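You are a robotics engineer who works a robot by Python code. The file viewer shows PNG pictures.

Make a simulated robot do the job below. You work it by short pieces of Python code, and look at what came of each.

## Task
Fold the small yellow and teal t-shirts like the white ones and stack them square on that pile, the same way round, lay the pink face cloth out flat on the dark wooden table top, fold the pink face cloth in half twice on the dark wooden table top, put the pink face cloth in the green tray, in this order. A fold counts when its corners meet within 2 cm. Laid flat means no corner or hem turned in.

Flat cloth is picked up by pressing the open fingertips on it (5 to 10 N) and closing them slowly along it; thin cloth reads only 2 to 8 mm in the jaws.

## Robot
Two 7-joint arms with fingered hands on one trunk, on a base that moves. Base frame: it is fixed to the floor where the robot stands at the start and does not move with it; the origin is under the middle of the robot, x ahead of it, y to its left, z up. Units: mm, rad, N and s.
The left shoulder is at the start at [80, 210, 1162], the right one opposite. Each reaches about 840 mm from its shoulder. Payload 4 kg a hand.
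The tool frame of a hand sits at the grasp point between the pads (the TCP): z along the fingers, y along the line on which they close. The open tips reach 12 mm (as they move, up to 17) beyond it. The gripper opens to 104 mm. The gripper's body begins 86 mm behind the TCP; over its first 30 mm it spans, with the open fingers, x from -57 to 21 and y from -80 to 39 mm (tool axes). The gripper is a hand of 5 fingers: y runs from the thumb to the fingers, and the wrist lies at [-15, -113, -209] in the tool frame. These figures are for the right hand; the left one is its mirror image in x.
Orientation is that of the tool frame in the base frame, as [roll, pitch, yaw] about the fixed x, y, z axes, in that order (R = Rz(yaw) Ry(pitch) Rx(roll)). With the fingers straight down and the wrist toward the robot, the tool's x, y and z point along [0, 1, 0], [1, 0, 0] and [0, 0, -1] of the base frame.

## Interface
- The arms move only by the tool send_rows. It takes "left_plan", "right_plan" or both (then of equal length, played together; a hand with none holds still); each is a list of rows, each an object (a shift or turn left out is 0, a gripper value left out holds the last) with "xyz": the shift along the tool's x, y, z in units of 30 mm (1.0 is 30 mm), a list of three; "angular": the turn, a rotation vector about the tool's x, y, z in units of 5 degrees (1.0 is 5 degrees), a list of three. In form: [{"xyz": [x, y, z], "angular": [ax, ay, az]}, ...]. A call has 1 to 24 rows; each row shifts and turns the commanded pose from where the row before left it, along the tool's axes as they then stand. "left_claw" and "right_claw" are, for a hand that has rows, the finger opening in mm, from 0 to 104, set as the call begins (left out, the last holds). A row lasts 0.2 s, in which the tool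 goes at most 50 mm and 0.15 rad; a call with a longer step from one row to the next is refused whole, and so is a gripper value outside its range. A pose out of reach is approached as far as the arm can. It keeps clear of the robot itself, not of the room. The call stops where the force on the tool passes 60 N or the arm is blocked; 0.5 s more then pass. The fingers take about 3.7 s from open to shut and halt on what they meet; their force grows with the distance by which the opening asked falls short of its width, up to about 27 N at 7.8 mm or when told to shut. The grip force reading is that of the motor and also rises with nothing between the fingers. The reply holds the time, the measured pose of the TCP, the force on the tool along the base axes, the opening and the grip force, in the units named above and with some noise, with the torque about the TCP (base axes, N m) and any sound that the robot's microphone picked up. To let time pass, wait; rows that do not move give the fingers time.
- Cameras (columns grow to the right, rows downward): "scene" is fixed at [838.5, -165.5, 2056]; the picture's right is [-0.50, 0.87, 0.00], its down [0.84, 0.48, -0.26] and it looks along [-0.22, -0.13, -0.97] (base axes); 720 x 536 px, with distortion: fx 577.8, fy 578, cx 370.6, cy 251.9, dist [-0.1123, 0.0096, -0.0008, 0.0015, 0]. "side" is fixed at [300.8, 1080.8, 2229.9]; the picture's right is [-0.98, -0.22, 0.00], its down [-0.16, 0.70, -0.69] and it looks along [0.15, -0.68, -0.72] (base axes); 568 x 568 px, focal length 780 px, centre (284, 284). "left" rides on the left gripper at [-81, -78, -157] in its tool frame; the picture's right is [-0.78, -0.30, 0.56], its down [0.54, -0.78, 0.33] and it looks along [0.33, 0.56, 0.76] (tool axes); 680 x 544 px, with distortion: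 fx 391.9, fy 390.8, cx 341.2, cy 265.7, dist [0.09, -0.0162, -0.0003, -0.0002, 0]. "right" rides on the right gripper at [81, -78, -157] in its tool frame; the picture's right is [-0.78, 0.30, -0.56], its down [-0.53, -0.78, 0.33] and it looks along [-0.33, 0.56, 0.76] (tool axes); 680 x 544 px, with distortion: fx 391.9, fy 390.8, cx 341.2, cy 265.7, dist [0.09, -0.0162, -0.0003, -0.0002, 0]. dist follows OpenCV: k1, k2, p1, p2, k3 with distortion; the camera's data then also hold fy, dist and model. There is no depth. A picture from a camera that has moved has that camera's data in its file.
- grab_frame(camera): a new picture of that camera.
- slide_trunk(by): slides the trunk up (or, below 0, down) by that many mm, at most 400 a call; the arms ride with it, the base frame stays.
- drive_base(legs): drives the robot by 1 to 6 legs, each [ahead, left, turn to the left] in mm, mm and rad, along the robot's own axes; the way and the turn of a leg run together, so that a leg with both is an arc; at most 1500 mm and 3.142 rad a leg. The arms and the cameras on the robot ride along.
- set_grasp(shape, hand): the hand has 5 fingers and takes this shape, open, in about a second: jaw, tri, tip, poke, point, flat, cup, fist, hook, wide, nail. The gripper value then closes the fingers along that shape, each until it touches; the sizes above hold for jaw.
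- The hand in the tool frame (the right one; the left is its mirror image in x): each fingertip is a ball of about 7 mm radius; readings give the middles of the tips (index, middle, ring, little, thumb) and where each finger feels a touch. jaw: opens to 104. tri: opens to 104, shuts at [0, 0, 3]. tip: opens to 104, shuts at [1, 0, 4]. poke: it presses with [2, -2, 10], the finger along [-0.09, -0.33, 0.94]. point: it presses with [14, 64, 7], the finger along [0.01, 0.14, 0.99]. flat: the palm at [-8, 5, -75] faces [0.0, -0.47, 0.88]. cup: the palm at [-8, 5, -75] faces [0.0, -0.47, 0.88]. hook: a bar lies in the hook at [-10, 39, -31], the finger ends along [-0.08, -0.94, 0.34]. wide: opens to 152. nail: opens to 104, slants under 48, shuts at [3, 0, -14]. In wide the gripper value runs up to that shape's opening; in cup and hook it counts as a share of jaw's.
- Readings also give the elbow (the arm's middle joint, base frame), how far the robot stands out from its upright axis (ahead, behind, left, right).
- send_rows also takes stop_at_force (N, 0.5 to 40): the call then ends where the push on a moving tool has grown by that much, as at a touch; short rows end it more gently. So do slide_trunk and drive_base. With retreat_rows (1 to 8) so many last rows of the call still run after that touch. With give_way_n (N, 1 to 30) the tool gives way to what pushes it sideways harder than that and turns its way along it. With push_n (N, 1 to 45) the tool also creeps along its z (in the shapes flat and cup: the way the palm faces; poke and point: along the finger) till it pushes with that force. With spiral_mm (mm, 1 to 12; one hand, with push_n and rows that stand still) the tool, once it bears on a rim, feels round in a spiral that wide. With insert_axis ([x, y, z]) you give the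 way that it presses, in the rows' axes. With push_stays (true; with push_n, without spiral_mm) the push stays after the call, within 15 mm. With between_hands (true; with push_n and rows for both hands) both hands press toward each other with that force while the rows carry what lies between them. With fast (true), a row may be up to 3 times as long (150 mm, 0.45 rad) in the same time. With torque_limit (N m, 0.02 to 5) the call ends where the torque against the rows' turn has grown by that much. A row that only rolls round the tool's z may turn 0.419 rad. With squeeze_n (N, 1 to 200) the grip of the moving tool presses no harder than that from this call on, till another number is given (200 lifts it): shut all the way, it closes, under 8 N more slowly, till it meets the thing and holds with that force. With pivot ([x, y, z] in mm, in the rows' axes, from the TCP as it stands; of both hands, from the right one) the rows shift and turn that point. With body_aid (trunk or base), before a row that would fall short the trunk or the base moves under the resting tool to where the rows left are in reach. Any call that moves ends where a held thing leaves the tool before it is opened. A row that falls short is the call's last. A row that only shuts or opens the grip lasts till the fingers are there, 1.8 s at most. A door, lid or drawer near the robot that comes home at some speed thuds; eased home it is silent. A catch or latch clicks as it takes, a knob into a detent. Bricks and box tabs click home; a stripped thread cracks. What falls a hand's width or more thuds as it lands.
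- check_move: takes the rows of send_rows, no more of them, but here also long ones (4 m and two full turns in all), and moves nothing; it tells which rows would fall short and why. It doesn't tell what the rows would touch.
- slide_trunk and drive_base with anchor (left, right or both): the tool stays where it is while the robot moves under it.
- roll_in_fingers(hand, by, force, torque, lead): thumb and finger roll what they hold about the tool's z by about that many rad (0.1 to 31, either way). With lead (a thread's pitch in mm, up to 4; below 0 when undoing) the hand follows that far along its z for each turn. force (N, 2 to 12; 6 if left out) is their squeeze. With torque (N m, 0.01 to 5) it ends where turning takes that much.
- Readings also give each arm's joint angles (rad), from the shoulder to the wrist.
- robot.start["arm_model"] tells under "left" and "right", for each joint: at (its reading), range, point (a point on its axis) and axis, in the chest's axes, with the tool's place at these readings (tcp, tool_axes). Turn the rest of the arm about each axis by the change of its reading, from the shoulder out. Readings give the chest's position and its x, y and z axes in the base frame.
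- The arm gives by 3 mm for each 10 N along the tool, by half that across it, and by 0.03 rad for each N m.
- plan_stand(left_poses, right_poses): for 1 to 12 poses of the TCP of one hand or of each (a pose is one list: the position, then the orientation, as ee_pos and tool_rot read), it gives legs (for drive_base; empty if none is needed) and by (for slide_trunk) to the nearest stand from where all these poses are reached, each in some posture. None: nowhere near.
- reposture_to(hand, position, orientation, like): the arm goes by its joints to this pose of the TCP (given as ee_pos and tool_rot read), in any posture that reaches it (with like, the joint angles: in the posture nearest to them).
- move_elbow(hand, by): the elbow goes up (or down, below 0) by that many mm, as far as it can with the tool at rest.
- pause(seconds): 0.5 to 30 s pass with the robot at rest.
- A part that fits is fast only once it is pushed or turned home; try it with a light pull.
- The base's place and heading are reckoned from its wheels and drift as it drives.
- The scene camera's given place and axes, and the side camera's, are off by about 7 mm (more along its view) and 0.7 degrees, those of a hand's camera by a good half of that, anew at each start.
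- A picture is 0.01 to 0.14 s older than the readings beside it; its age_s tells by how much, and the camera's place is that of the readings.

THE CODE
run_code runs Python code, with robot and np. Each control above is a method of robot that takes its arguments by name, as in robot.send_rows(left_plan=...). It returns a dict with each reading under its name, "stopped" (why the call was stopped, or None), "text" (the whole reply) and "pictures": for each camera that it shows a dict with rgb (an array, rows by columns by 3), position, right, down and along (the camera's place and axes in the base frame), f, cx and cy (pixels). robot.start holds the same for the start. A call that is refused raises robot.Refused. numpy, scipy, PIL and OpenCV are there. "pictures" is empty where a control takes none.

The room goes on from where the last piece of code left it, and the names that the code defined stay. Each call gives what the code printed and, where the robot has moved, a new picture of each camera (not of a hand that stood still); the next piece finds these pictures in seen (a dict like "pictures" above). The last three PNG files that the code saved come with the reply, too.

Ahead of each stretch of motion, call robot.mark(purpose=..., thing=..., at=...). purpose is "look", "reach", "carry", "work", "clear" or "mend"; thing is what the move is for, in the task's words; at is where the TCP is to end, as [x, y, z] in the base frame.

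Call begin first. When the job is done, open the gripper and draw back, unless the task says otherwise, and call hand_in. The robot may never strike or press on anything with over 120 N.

Request:
begin()

```text
The code runs in /workdir/runs/start0.
time_s: 0.0
left_ee_pos: [427.5, -26.8, 1019.5]
left_tool_rot: [-3.142, -0.002, 1.571]
left_contact_force: [0.0, 0.0, 0.0]
left_ft_torque: [0.0, 0.0, 0.0]
left_finger_gap: 103.8
left_finger_force: 0.0
left_shape: jaw
left_fingertips: [[-5.1, 57.6, 3.4], [10.6, 59.6, 4.1], [28.1, 60.5, -0.3], [43.1, 58.0, -19.6], [0.6, -58.9, 2.4]]
left_joint angles: [-1.038, 0.887, 0.344, 1.861, -0.775, -2.011, 0.152]
left_elbow: [186.0, 16.0, 958.0]
right_ee_pos: [356.3, -442.5, 1088.9]
right_tool_rot: [-3.14, -0.003, 1.573]
right_contact_force: [0.0, 0.0, 0.0]
right_ft_torque: [0.0, 0.0, 0.0]
right_finger_gap: 103.8
right_finger_force: 0.0
right_shape: jaw
right_fingertips: [[5.8, 57.9, 2.7], [-11.8, 58.6, 4.2], [-28.0, 59.1, 0.5], [-42.3, 57.2, -18.8], [0.1, -59.2, 2.1]]
right_joint angles: [1.435, 1.18, -0.503, 1.869, 1.274, -2.014, 0.017]
right_elbow: [107.0, -479.0, 1031.0]
trunk travel left (down, up): [-537.0, 303.0]
robot x, y, heading: [-0.7, 2.3, -0.001]
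stands out: [500.0, 270.0, 300.0, 550.0]
chest position: [2.1, -2.2, 1161.8]
chest axes: [[1.0, 0.0, -0.0018], [0.0, 1.0, 0.0019], [0.0018, -0.0019, 1.0]]
at 0 s; pictures: scene, right, left, side
```

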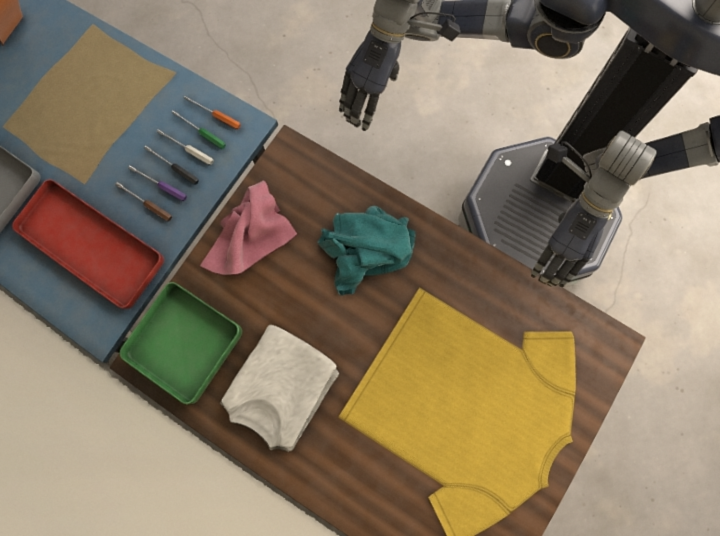

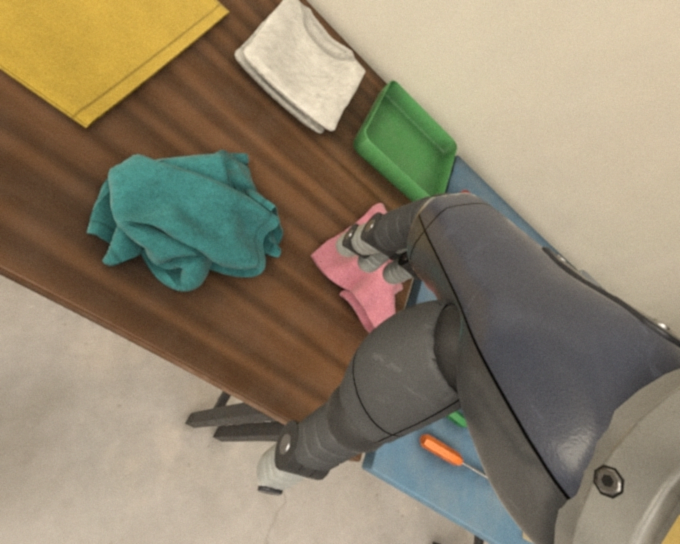

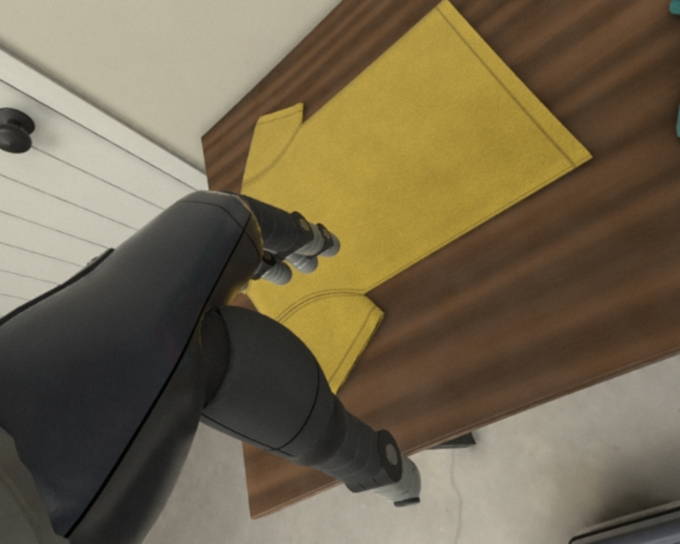

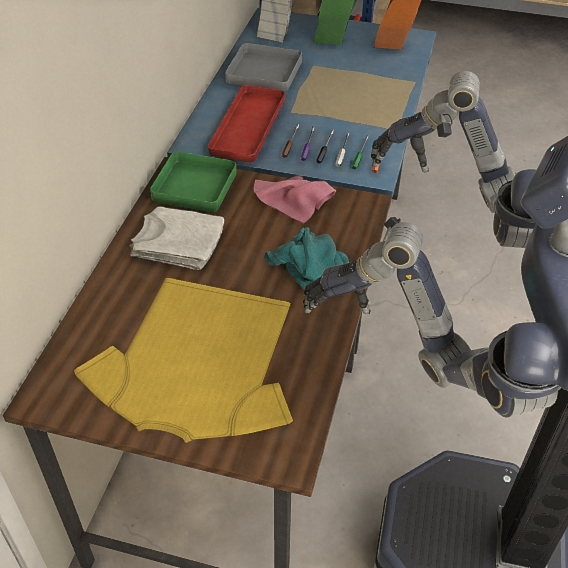

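```python
import numpy as np, cv2
from PIL import Image
S=robot.start
print({k:(v if k not in('pictures','text') else '...') for k,v in S.items()})
for c,p in S['pictures'].items():
    print(c,{k:(v if k!='rgb' else v.shape) for k,v in p.items()})
def save(a,name,box=None,sc=1):
    im=Image.fromarray(a)
    if box: im=im.crop(box)
    im=im.resize((int(im.width*sc),int(im.height*sc)),Image.LANCZOS); im.save(name)
P=S['pictures']
save(P['scene']['rgb'],'a.png',(190,290,370,470),5)
save(P['side']['rgb'],'b.png',(110,180,250,290),6)
save(P['right']['rgb'],'c.png',(210,0,390,150),5)
```

```text
{'stopped': None, 'text': '...', 'time_s': 0.0, 'left_ee_pos': [427.5, -26.8, 1019.5], 'left_tool_rot': [-3.142, -0.002, 1.571], 'left_contact_force': [0.0, 0.0, 0.0], 'left_ft_torque': [0.0, 0.0, 0.0], 'left_finger_gap': 103.8, 'left_finger_force': 0.0, 'left_shape': 'jaw', 'left_fingertips': [[-5.1, 57.6, 3.4], [10.6, 59.6, 4.1], [28.1, 60.5, -0.3], [43.1, 58.0, -19.6], [0.6, -58.9, 2.4]], 'left_joint angles': [-1.038, 0.887, 0.344, 1.861, -0.775, -2.011, 0.152], 'left_elbow': [186.0, 16.0, 958.0], 'right_ee_pos': [356.3, -442.5, 1088.9], 'right_tool_rot': [-3.14, -0.003, 1.573], 'right_contact_force': [0.0, 0.0, 0.0], 'right_ft_torque': [0.0, 0.0, 0.0], 'right_finger_gap': 103.8, 'right_finger_force': 0.0, 'right_shape': 'jaw', 'right_fingertips': [[5.8, 57.9, 2.7], [-11.8, 58.6, 4.2], [-28.0, 59.1, 0.5], [-42.3, 57.2, -18.8], [0.1, -59.2, 2.1]], 'right_joint angles': [1.435, 1.18, -0.503, 1.869, 1.274, -2.014, 0.017], 'right_elbow': [107.0, -479.0, 1031.0], 'trunk travel left (down, up)': [-537.0, 303.0], 'robot x, y, heading': [-0.7, 2.3, -0.001], 'stands out': [500.0, 270.0, 300.0, 550.0], 'chest position': [2.1, -2.2, 1161.8], 'chest axes': [[1.0, 0.0, -0.0018], [0.0, 1.0, 0.0019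], [0.0018, -0.0019, 1.0]], 'pictures': '...', 'arm_model': {'left': {'at': [-1.03899, 0.88645, 0.3447, 1.86052, -0.77423, -2.01114, 0.15149], 'range': [[-1.8675, 1.8675], [-1.15192, 2.16421], [-2.56563, 2.56563], [0.03491, 2.56563], [-2.86234, 2.86234], [-2.00713, 2.00713], [-3.00197, 3.00197]], 'point': [[77.8, 212.3, 69.8], [77.9, 212.2, -0.2], [113.4, 152.0, -56.9], [184.3, 18.3, -203.8], [217.0, 20.1, -111.4], [309.7, -7.4, 68.2], [352.0, -7.6, 12.5]], 'axis': [[-0.0018, 0.0019, 1.0], [-0.8619, -0.507, -0.0006], [-0.394, 0.6691, 0.6302], [-0.7034, -0.6608, 0.2618], [-0.4544, 0.1348, -0.8806], [-0.1208, -0.9887, -0.0891], [-0.6047, 0.0021, 0.7965]], 'slides': [False, False, False, False, False, False, False], 'tcp': [423.9, -22.9, -140.5], 'tool_axes': [[0.0006, 1.0, -0.0022], [1.0, -0.0006, 0.0036], [0.0036, -0.0022, -1.0]]}, 'right': {'at': [1.43431, 1.17967, -0.50353, 1.86855, 1.27357, -2.01341, 0.0171], 'range': [[-1.8675, 1.8675], [-1.15192, 2.16421], [-2.56563, 2.56563], [0.03491, 2.56563], [-2.86234, 2.86234], [-2.00713, 2.00713], [-3.00197, 3.00197]], 'point': [[77.8, -207.7, 70.6], [77.9, -207.8, 0.6], [89.3, -290.3, -33.5], [105.4, -477.5, -129.4], [144.3, -456.8, -41.8], [238.5, -453.4, 139.1], [280.8, -453.4, 83.3]], 'axis': [[0.0018, -0.0019, -1.0], [-0.9907, -0.136, -0.0015], [0.1264, -0.9166, -0.3792], [-0.8435, -0.3005, 0.4451], [0.4619, 0.0169, 0.8868], [0.0149, -0.9998, 0.0113], [0.6035, 0.0, -0.7974]], 'slides': [False, False, False, False, False, False, False], 'tcp': [352.4, -438.5, -69.9], 'tool_axes': [[-0.0013, 1.0, -0.001], [1.0, 0.0013, 0.0021], [0.0021, -0.001, -1.0]]}}}
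scene {'position': array([ 838.5, -165.5, 2056. ]), 'right': array([-0.5016,  0.8651,  0.    ]), 'down': array([ 0.8364,  0.485 , -0.2553]), 'along': array([-0.2208, -0.1281, -0.9669]), 'f': 577.8, 'cx': 370.6, 'cy': 251.9, 'fy': 578.0, 'dist': array([-0.1123,  0.0096, -0.0008,  0.0015,  0.    ]), 'model': 'radial', 'age_s': 0.037, 'rgb': (536, 720, 3)}
right {'position': array([ 278.8, -361.5, 1246.4]), 'right': array([ 0.2984, -0.7763,  0.5553]), 'down': array([-0.777 , -0.5354, -0.3311]), 'along': array([ 0.5543, -0.3327, -0.763 ]), 'f': 391.9, 'cx': 341.2, 'cy': 265.7, 'fy': 390.8, 'dist': array([ 0.09  , -0.0162, -0.0003, -0.0002,  0.    ]), 'model': 'radial', 'age_s': 0.039, 'rgb': (544, 680, 3)}
left {'position': array([ 349.8, -108.3, 1176.9]), 'right': array([-0.2971, -0.7762, -0.5562]), 'down': array([-0.7769,  0.5351, -0.3317]), 'along': array([ 0.5551,  0.3335, -0.762 ]), 'f': 391.9, 'cx': 341.2, 'cy': 265.7, 'fy': 390.8, 'dist': array([ 0.09  , -0.0162, -0.0003, -0.0002,  0.    ]), 'model': 'radial', 'age_s': 0.037, 'rgb': (544, 680, 3)}
side {'position': array([ 300.8, 1080.8, 2229.9]), 'right': array([-0.9759, -0.2184,  0.    ]), 'down': array([-0.1577,  0.7045, -0.692 ]), 'along': array([ 0.1511, -0.6753, -0.7219]), 'f': 780.3, 'cx': 284.0, 'cy': 284.0, 'age_s': 0.027, 'rgb': (568, 568, 3)}
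at 0 s; pictures: a.png, b.png, c.png
```

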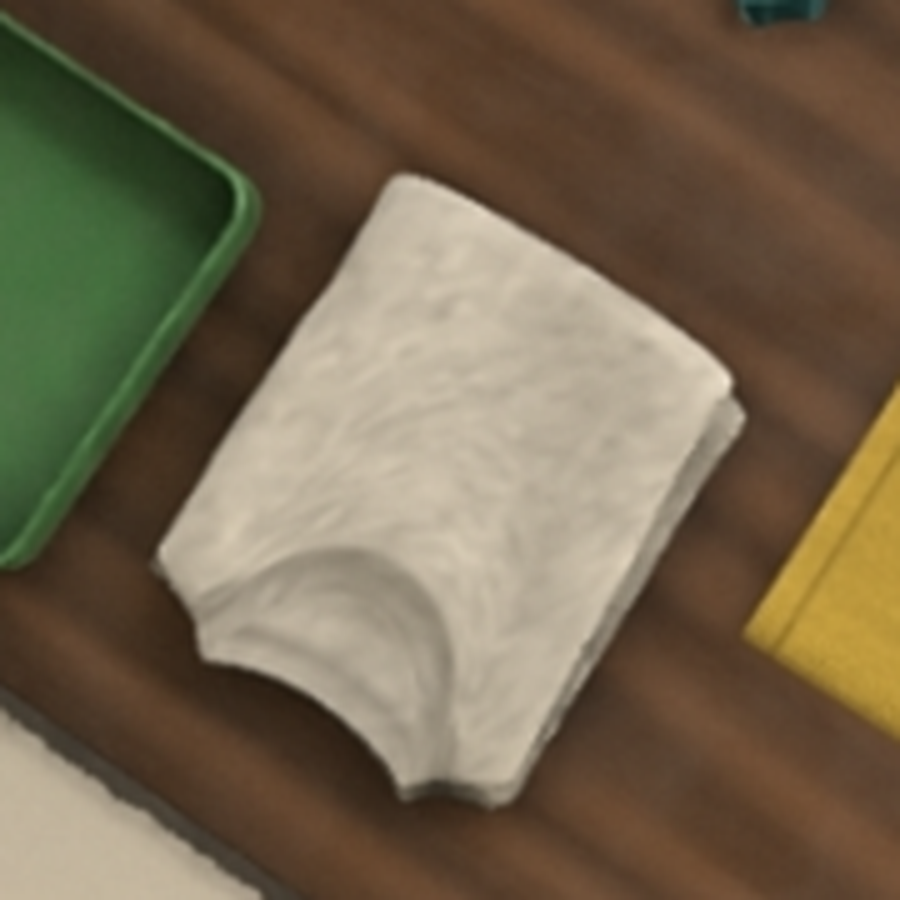

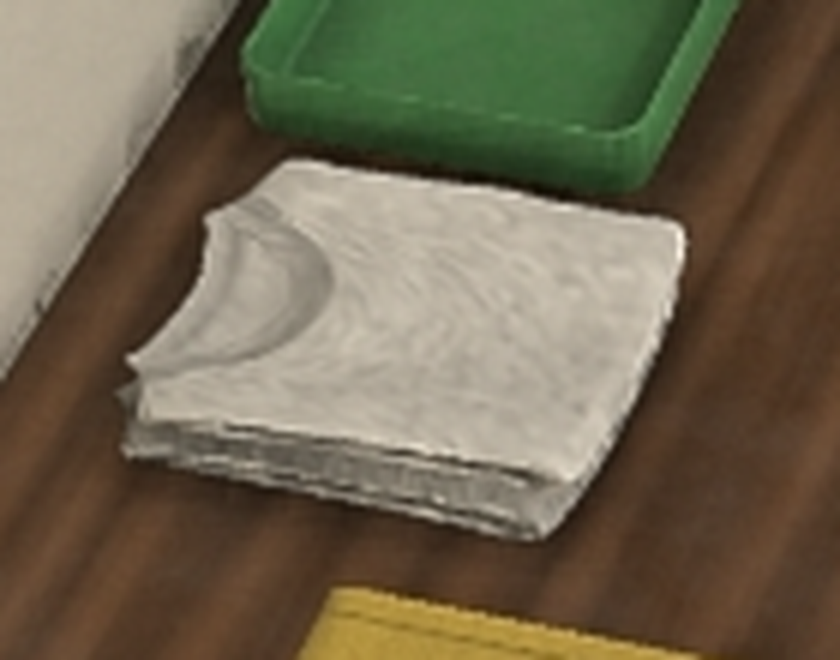

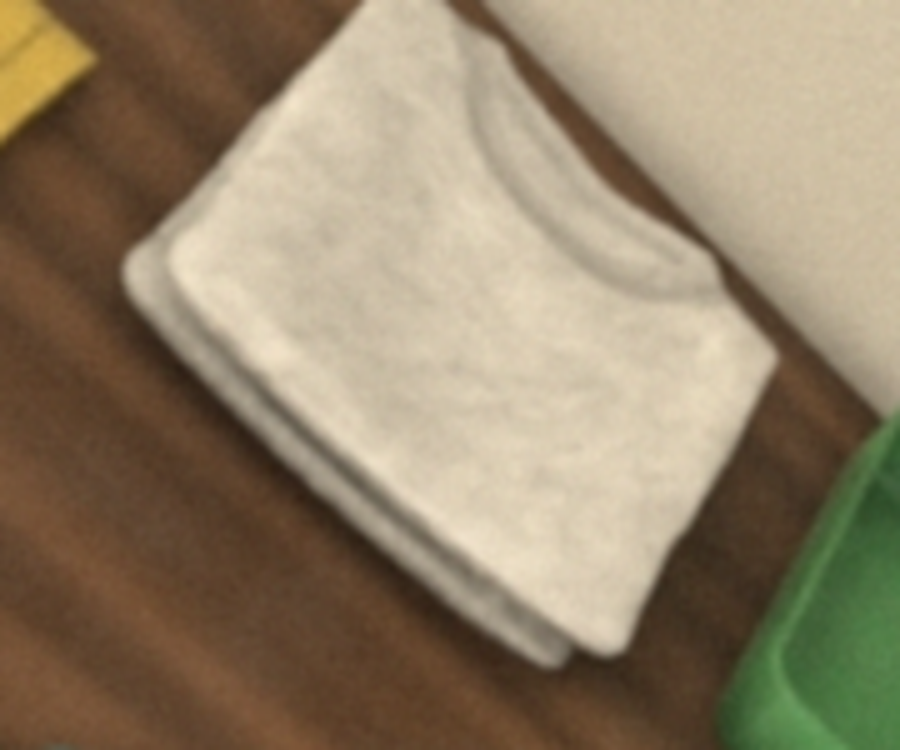

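```python
def K(p): return np.array([[p['f'],0,p['cx']],[0,p.get('fy',p['f']),p['cy']],[0,0,1.]])
def Rm(p): return np.array([p['right'],p['down'],p['along']],float)
def D(p): return np.array(p.get('dist',np.zeros(5)),float)
def ray(p,uv):
    u=cv2.undistortPointsIter(np.array([[uv]],float),K(p),D(p),None,None,(3,50,1e-9))[0,0]
    d=Rm(p).T@np.array([u[0],u[1],1]); return np.array(p['position'],float),d/np.linalg.norm(d)
def onz(p,uv,z):
    o,d=ray(p,uv); return o+d*(z-o[2])/d[2]
def proj(p,X):
    X=np.asarray(X,float).reshape(-1,3); c=(X-p['position'])@Rm(p).T
    x=c[:,0]/c[:,2];y=c[:,1]/c[:,2];k1,k2,p1,p2,k3=D(p);r=x*x+y*y
    f=1+k1*r+k2*r*r+k3*r**3
    xd=x*f+2*p1*x*y+p2*(r+2*x*x); yd=y*f+p1*(r+2*y*y)+2*p2*x*y
    o=np.stack([xd*p['f']+p['cx'],yd*p.get('fy',p['f'])+p['cy']],1); o[(c[:,2]<=0)|(r>2.5)]=-1e4
    return o
def tri(l):
    A=np.zeros((3,3));b=np.zeros(3);rs=[ray(p,uv) for p,uv in l]
    for o,d in rs:
        M=np.eye(3)-np.outer(d,d);A+=M;b+=M@o
    X=np.linalg.solve(A,b)
    return X.round(1),[round(float(np.linalg.norm(np.cross(X-o,d))),1) for o,d in rs]
sc,sd,L,R_=P['scene'],P['side'],P['left'],P['right']
print(tri([(sc,(420.5,288.5)),(sd,(290.5,302.5)),(L,(592,157)),(R_,(86,127))]))
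print(tri([(L,(592,157)),(R_,(86,127))]))
print(tri([(sc,(339.5,417)),(sd,(165.5,278)),(R_,(229,12))]))
print(tri([(sc,(645,338)),(sd,(311,494)),(L,(251,518))]))
print(tri([(sc,(573,332)),(sd,(293,422))]))
print(tri([(sc,(524,332)),(sd,(279,383)),(L,(384,314))]))
print(tri([(sc,(428,497)),(sd,(112,346)),(L,(303,102))]))
print('white',tri([(sc,(270,325)),(sd,(224,217)),(R_,(334,131))]),tri([(sc,(336,366)),(sd,(205,260)),(R_,(243,51))]))
save(sc['rgb'],'a.png',(320,270,620,536),3.5)
save(sd['rgb'],'b.png',(60,260,320,460),4)
save(L['rgb'],'c.png',None,1.6)
```

```text
(array([ 568.4, -206.2,  793.3]), [11.8, 3.8, 10.8, 3.4])
(array([ 560. , -213.5,  805.7]), [1.5, 1.5])
(array([ 899.8, -216. ,  789.8]), [8.1, 5.1, 6.5])
(array([415.6, 295. , 779.7]), [7.6, 5.0, 6.3])
(array([488.5, 144.8, 802.8]), [1.7, 1.7])
(array([541.9,  42.1, 790.4]), [9.5, 3.0, 8.9])
(array([949.7,  25.6, 797.3]), [8.7, 3.8, 9.4])
white (array([ 806.6, -443.1,  821.2]), [8.2, 4.4, 6.6]) (array([ 810.2, -273.1,  820.8]), [5.9, 3.3, 4.7])
at 0 s; pictures: a.png, b.png, c.png
```

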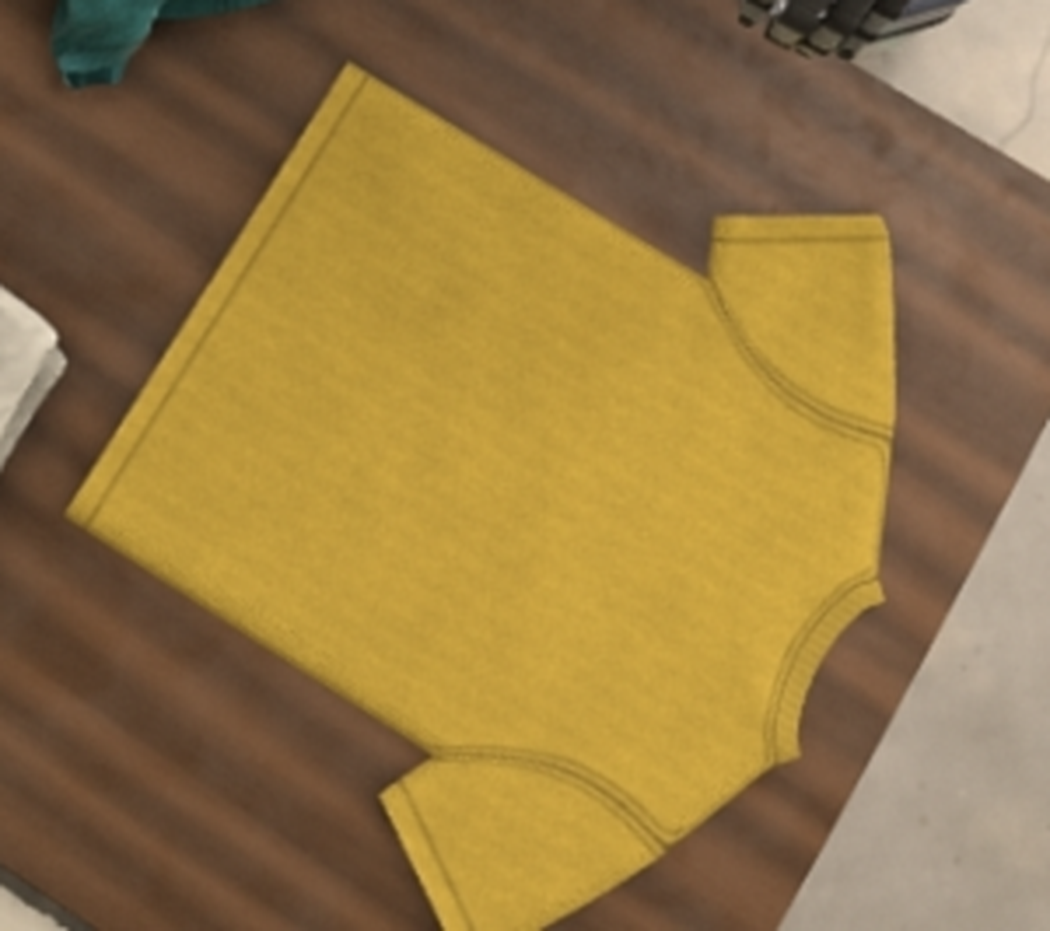

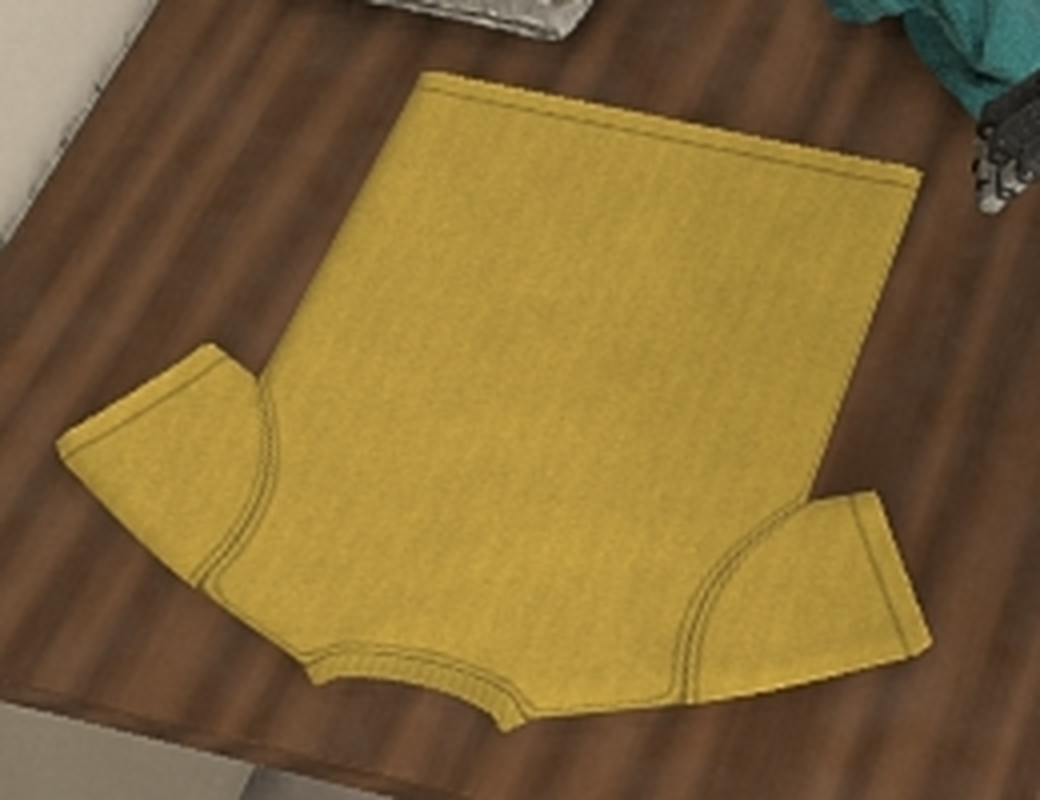

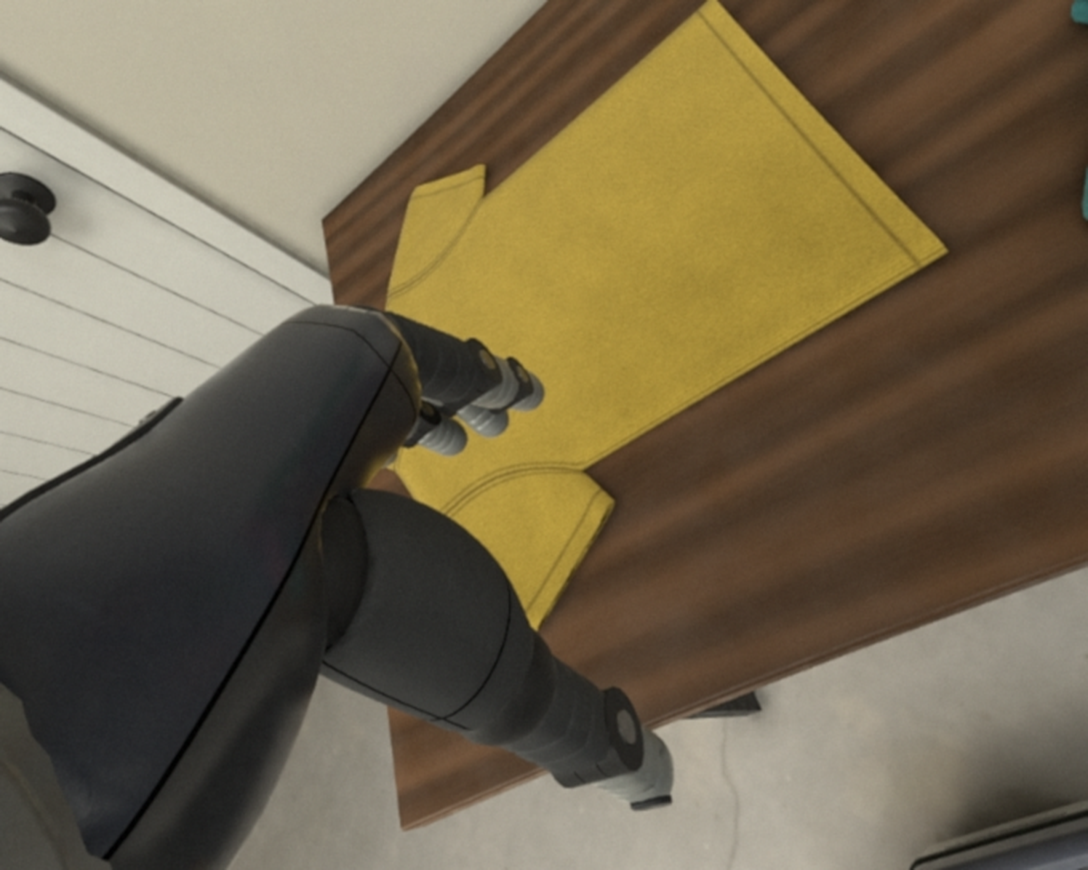

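```python
def ortho(p,z,x0=350,x1=1130,y0=-760,y1=360,s=1.0):
    xs=np.arange(x1,x0,-1/s); ys=np.arange(y1,y0,-1/s)
    Y,X=np.meshgrid(ys,xs); G=np.stack([X,Y,np.full_like(X,z)],-1).reshape(-1,3)
    uv=proj(p,G).reshape(len(xs),len(ys),2).astype(np.float32)
    return cv2.remap(p['rgb'],uv[...,0],uv[...,1],cv2.INTER_CUBIC)
def grid(im,x0=350,x1=1130,y0=-760,y1=360,s=1.0,st=100):
    im=im.copy(); ov=im.copy()
    for x in range(int(np.ceil(x0/st))*st,int(x1),st):
        r=int(round((x1-x)*s)); cv2.line(ov,(0,r),(im.shape[1],r),(255,255,255),1)
    for y in range(int(np.ceil(y0/st))*st,int(y1),st):
        c=int(round((y1-y)*s)); cv2.line(ov,(c,0),(c,im.shape[0]),(255,255,255),1)
    im=cv2.addWeighted(ov,.3,im,.7,0)
    for x in range(int(np.ceil(x0/st))*st,int(x1),st):
        r=int(round((x1-x)*s)); cv2.putText(im,str(x),(2,r-2),0,.4,(0,255,255),1)
    for y in range(int(np.ceil(y0/st))*st,int(y1),st):
        c=int(round((y1-y)*s)); cv2.putText(im,str(y),(c+2,12),0,.4,(0,255,255),1)
    return im
save(grid(ortho(sc,795)),'a.png');save(grid(ortho(sd,795)),'b.png')
save(grid(np.maximum(ortho(L,795),0)//2+ortho(R_,795)//2),'c.png')
```

```text
at 0 s; pictures: a.png, b.png, c.png
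```

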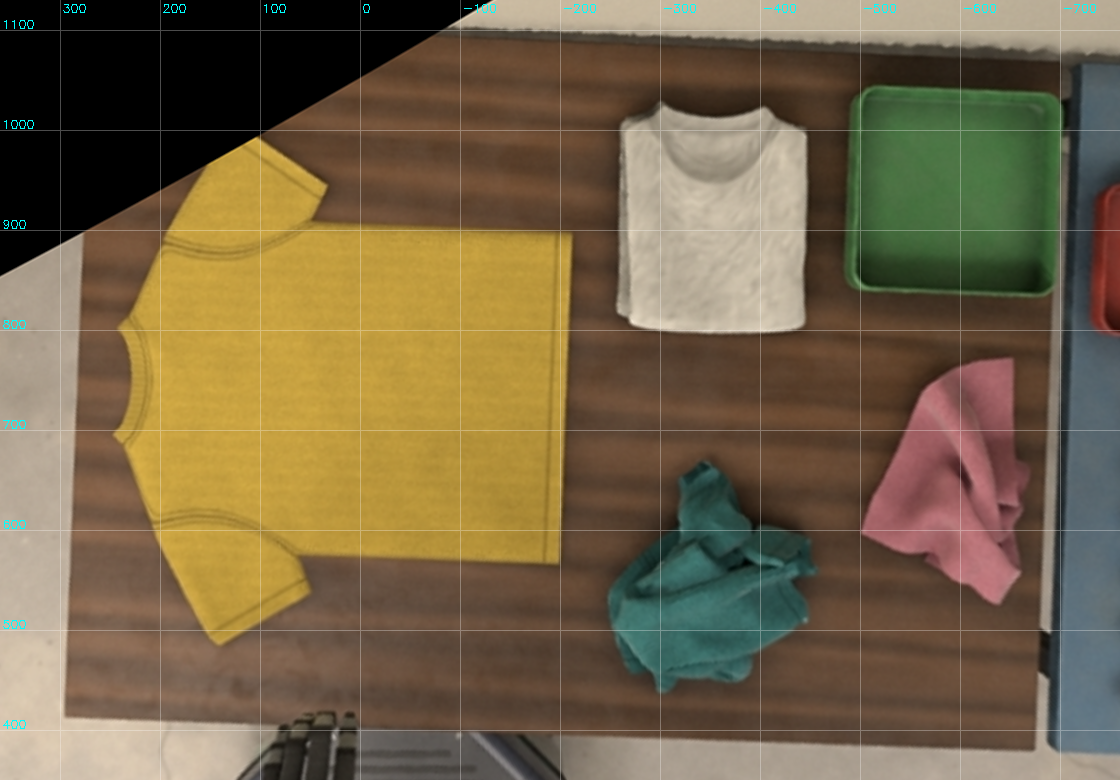

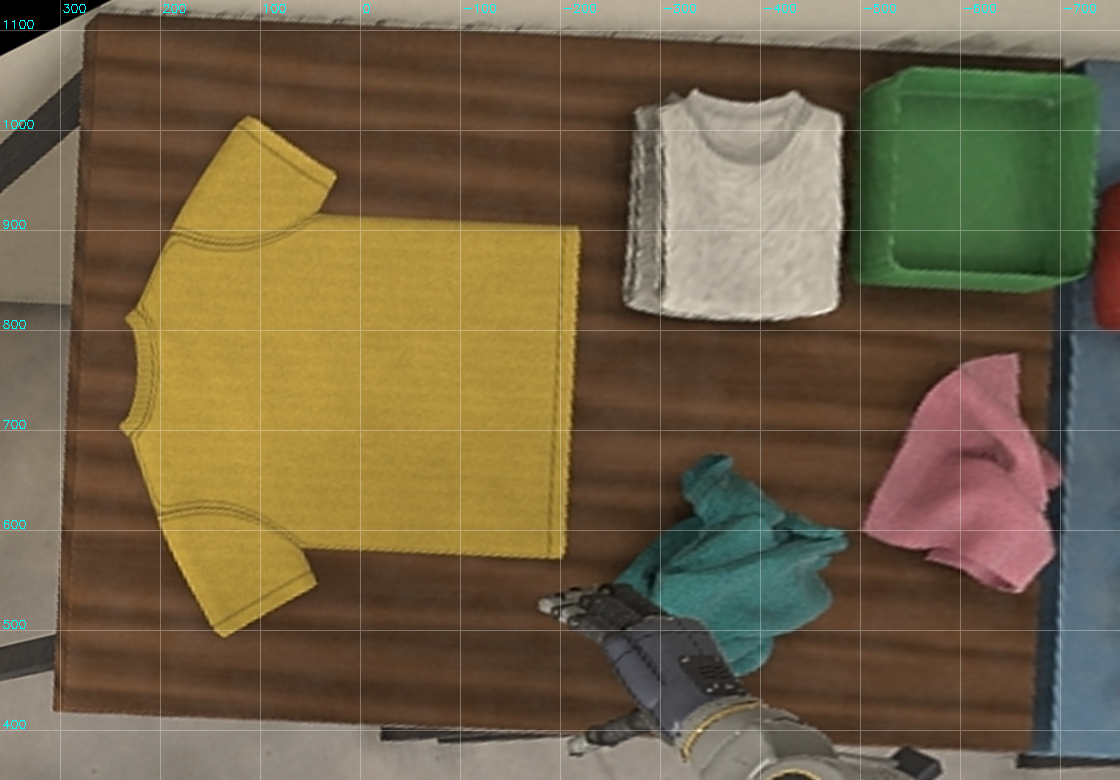

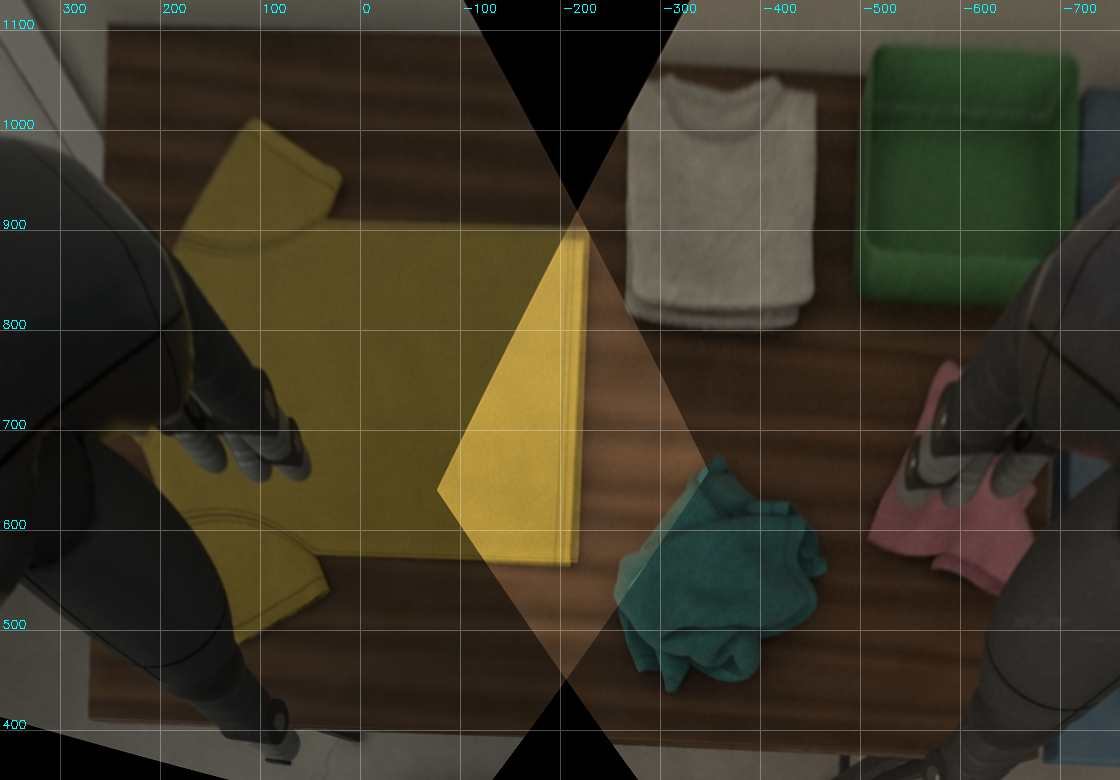

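```python
from scipy.spatial.transform import Rotation as Ro, Slerp
def pose(r,h): return np.array(r[h+'_ee_pos'],float),Ro.from_euler('xyz',r[h+'_tool_rot']).as_matrix()
def tips(r,h):
    p,R=pose(r,h); return p+np.array(r[h+'_fingertips'])@R.T
def zoom(p,X,half=30,s=8,pts=None):
    uv=proj(p,X); c=uv.mean(0); x0,y0=int(c[0]-half),int(c[1]-half)
    im=np.array(Image.fromarray(p['rgb']).crop((x0,y0,x0+2*half,y0+2*half)).resize((2*half*s,2*half*s),Image.BICUBIC))
    for u in uv: cv2.circle(im,(int((u[0]-x0+.5)*s),int((u[1]-y0+.5)*s)),3,(255,0,0),-1)
    cv2.putText(im,f'{x0},{y0} x{s}',(3,14),0,.5,(0,0,255),1)
    return im
ims=[zoom(p,tips(S,h),40,7) for p in(sc,sd) for h in('left','right')]
save(np.vstack([np.hstack(ims[:2]),np.hstack(ims[2:])]),'a.png')
save(np.hstack([zoom(L,tips(S,'left'),170,2),zoom(R_,tips(S,'right'),170,2)]),'b.png')
for p in (sc,sd):
    for h in('left','right'): print(proj(p,tips(S,h)).round(1).tolist())
```

```text
[[528.1, 270.5], [535.0, 275.6], [543.8, 280.1], [554.8, 280.8], [557.3, 220.3]]
[[359.0, 123.1], [350.6, 119.6], [342.9, 115.0], [336.3, 105.7], [387.4, 73.9]]
[[313.8, 296.7], [311.4, 302.1], [309.4, 306.6], [309.4, 305.8], [367.9, 307.3]]
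[[376.2, 160.6], [376.9, 156.7], [377.7, 151.5], [380.0, 141.6], [425.6, 165.4]]
at 0 s; pictures: a.png, b.png
```

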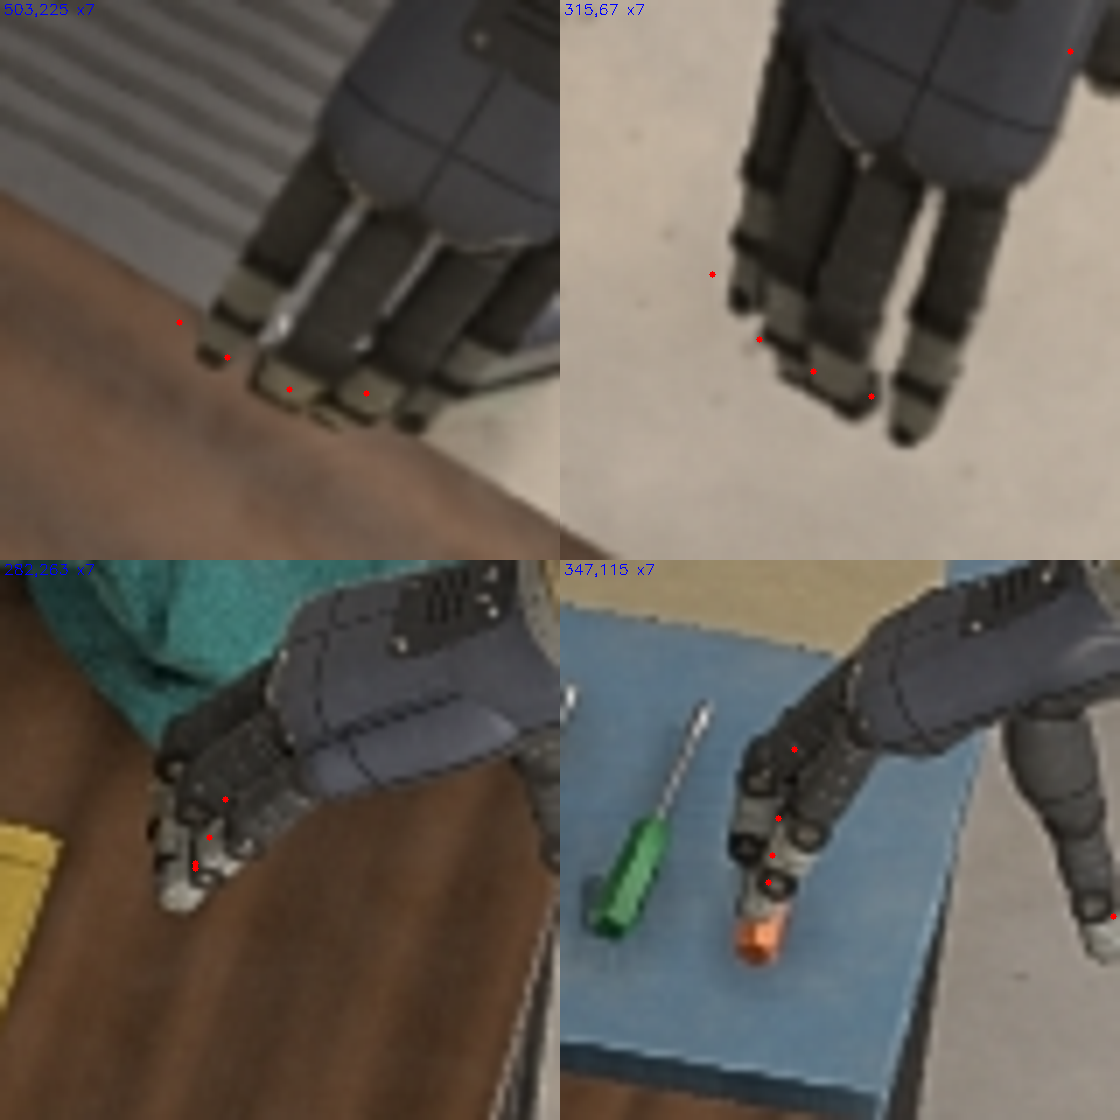

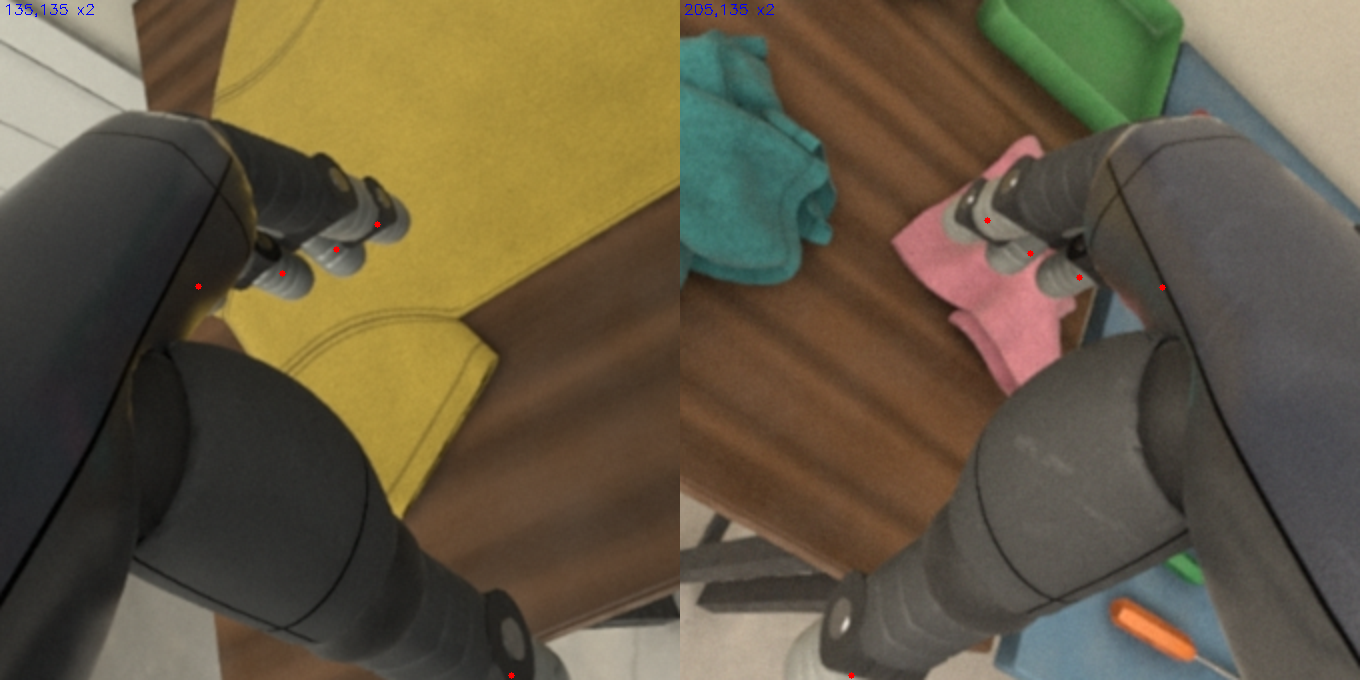

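```python
from scipy.optimize import least_squares
def o2p(p,c,r): return proj(p,[1130-r,360-c,795])[0]
F={ 'hemN':{'scene':(560,563),'side':(566,558),'left':(578,562),'right':(571,567)},
 'hemF':{'scene':(572,234),'side':(580,227)},
 'slNl':{'scene':(310,592),'side':(317,583),'left':(329,590)},
 'slNu':{'scene':(219,645),'side':(223,637)},
 'slFl':{'scene':(327,185),'side':(337,177),'left':(343,178)},
 'slFu':{'side':(249,116),'left':(255,119)},
 'apN':{'scene':(300,554),'side':(305,546),'left':(318,555)},
 'apF':{'scene':(313,221),'side':(320,213),'left':(327,218)},
 'cN':{'scene':(113,435),'side':(120,426)},'cF':{'scene':(118,327),'side':(125,316)},
 'pL':{'scene':(862,533),'side':(863,530),'right':(868,540)},'pT':{'scene':(1014,358),'side':(1018,354)},
 'tNL':{'scene':(65,716),'left':(89,718)}}
obsT=[(n,c,o2p(P[c],*v)) for n,d in F.items() for c,v in d.items()]
obsT.append(('hemF','right',np.array([229.,12])))
tl,tr=tips(S,'left'),tips(S,'right')
obsK=[('scene',tl[0],(533.2,274.3),1),('scene',tr[0],(363.8,127),1),('side',tl[2],(307.2,310.1),1),('side',tr[4],(424.4,169.1),1),('side',tr[0],(375.4,163.5),1),
 ('left',tl[0],(328.5,244.5),3),('left',tl[1],(306,262.5),3),('left',tl[2],(280.5,274),3),('right',tr[0],(347,245.5),3),('right',tr[1],(368.5,261.5),3),('right',tr[2],(393.5,273),3)]
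cams=['scene','side','left','right']; names=list(F)
def corr(p,v):
    q=dict(p); R=Rm(p); q['position']=np.array(p['position'])+R.T@v[:3]; R2=Ro.from_rotvec(v[3:]).as_matrix()@R
    q['right'],q['down'],q['along']=R2; return q
def res(x):
    C={c:corr(P[c],x[6*i:6*i+6]) for i,c in enumerate(cams)}; z=x[24]; pts=x[25:].reshape(-1,2); r=[]
    for n,c,uv in obsT: r+=list((proj(C[c],[*pts[names.index(n)],z+(-2 if n[0]=='t' else 0)])[0]-uv)/0.8)
    for c,X,uv,s in obsK: r+=list((proj(C[c],X)[0]-uv)/s)
    for i,c in enumerate(cams):
        k=1 if i<2 else .6; r+=list(x[6*i:6*i+3]/(k*np.array([5,5,9])))+list(x[6*i+3:6*i+6]/(k*.009))
    return np.array(r)
x0=np.r_[np.zeros(24),795,np.array([[1130-list(F[n].values())[0][1],360-list(F[n].values())[0][0]] for n in names]).ravel()]
o=least_squares(res,x0,x_scale='jac'); x=o.x
print(o.cost,x[24]); print(x[:24].reshape(4,6).round(4)); print(dict(zip(names,x[25:].reshape(-1,2).round(0).tolist()))); print(o.fun.round(1))
print(np.sqrt(np.diag(np.linalg.inv(o.jac.T@o.jac)))[24:29])
CV={c:x[6*i:6*i+6].copy() for i,c in enumerate(cams)}
def cam(pics,c): return corr(pics[c],CV[c])
ZT=x[24]
```

```text
12.720873638463095 795.5302437752139
[[-9.3530e-01 -3.4119e+00 -1.1370e-01 -2.8000e-03  8.5000e-03 -2.6000e-03]
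 [ 1.0980e-01 -6.3460e-01  6.0654e+00 -3.0000e-03 -3.5000e-03  9.0000e-03]
 [-2.7785e+00 -1.4755e+00  1.9250e+00  5.3000e-03 -3.0000e-04 -7.9000e-03]
 [ 4.8687e+00  1.8310e-01 -2.8625e+00 -1.8000e-03 -4.7000e-03  2.1000e-03]]
{'hemN': [567.0, -214.0], 'hemF': [897.0, -226.0], 'slNl': [540.0, 35.0], 'slNu': [486.0, 127.0], 'slFl': [946.0, 18.0], 'slFu': [1006.0, 105.0], 'apN': [576.0, 46.0], 'apF': [909.0, 34.0], 'cN': [696.0, 232.0], 'cF': [804.0, 228.0], 'pL': [596.0, -515.0], 'pT': [772.0, -669.0], 'tNL': [415.0, 279.0]}
[-0.1 -0.2 -0.3  0.8  0.1 -0.1 -0.  -0.1 -0.4  0.   0.   0.  -1.   0.4
  0.   0.5  0.   0.4  0.1  0.1  0.1 -0.2 -0.6 -0.  -0.5  0.2  0.4  0.7
 -0.2 -0.4  0.1  0.3 -0.  -0.3  0.7  0.  -0.5 -0.4  0.6  0.1  0.1 -0.1
  0.2 -0.4 -0.   0.1  0.1 -0.   0.   0.7  0.7 -0.1  0.8  0.2  0.2 -0.2
  0.6 -0.1  0.1  0.3  0.4 -0.3 -0.3 -0.6 -0.5 -0.1 -0.3  0.   0.6 -0.7
  0.2 -0.3 -0.7 -0.5 -0.2 -0.1 -0.6  0.2 -0.2  0.9  0.4 -0.9 -0.2 -0.6
  0.3 -0.   0.3  0.1  0.   0.2 -0.2 -0.7 -0.  -0.3  0.9 -0.3  0.  -0.1
  0.7 -0.3 -0.4  1.  -0.9 -0.5  0.4  1.  -0.1 -1.5  1.6  0.1 -0.5 -0.3
 -0.9  0.4]
[1.96771185 1.35833749 1.36070526 2.32145192 1.8060898 ]
at 0 s; pictures: none, as the robot has not moved
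```

```python
C={c:cam(P,c) for c in cams}
print('white',tri([(C['scene'],(270,325)),(C['side'],(224,217)),(C['right'],(334,131))]),tri([(C['scene'],(336,366)),(C['side'],(205,260)),(C['right'],(243,51))]))
print('collar',tri([(C['scene'],(230,421)),(C['side'],(144,215.5)),(C['right'],(353,52))]),tri([(C['scene'],(269.5,449)),(C['side'],(130.5,239.5)),(C['right'],(310,9))]))
def view(p,z,box,s,st=50): 
    return grid(ortho(p,z,*box,s),*box,s,st)
b=(770,1060,-500,-230)
save(np.hstack([view(C[c],825,b,1.8) for c in('scene','side','right')]),'a.png')
b=(400,720,-520,-220)
save(np.hstack([view(C[c],815,b,1.8) for c in('scene','side','right')]),'b.png')
save(view(C['scene'],ZT,(380,1120,-740,320),1.2,100),'c.png')
```

```text
white (array([ 805.2, -450.9,  826.5]), [2.9, 0.8, 2.7]) (array([ 808.2, -281.2,  825.5]), [0.8, 1.8, 1.5])
collar (array([1021.1, -416.1,  819.8]), [1.6, 1.6, 3.0]) (array([1024.4, -315. ,  819.6]), [2.3, 1.8, 2.1])
at 0 s; pictures: a.png, b.png, c.png
```

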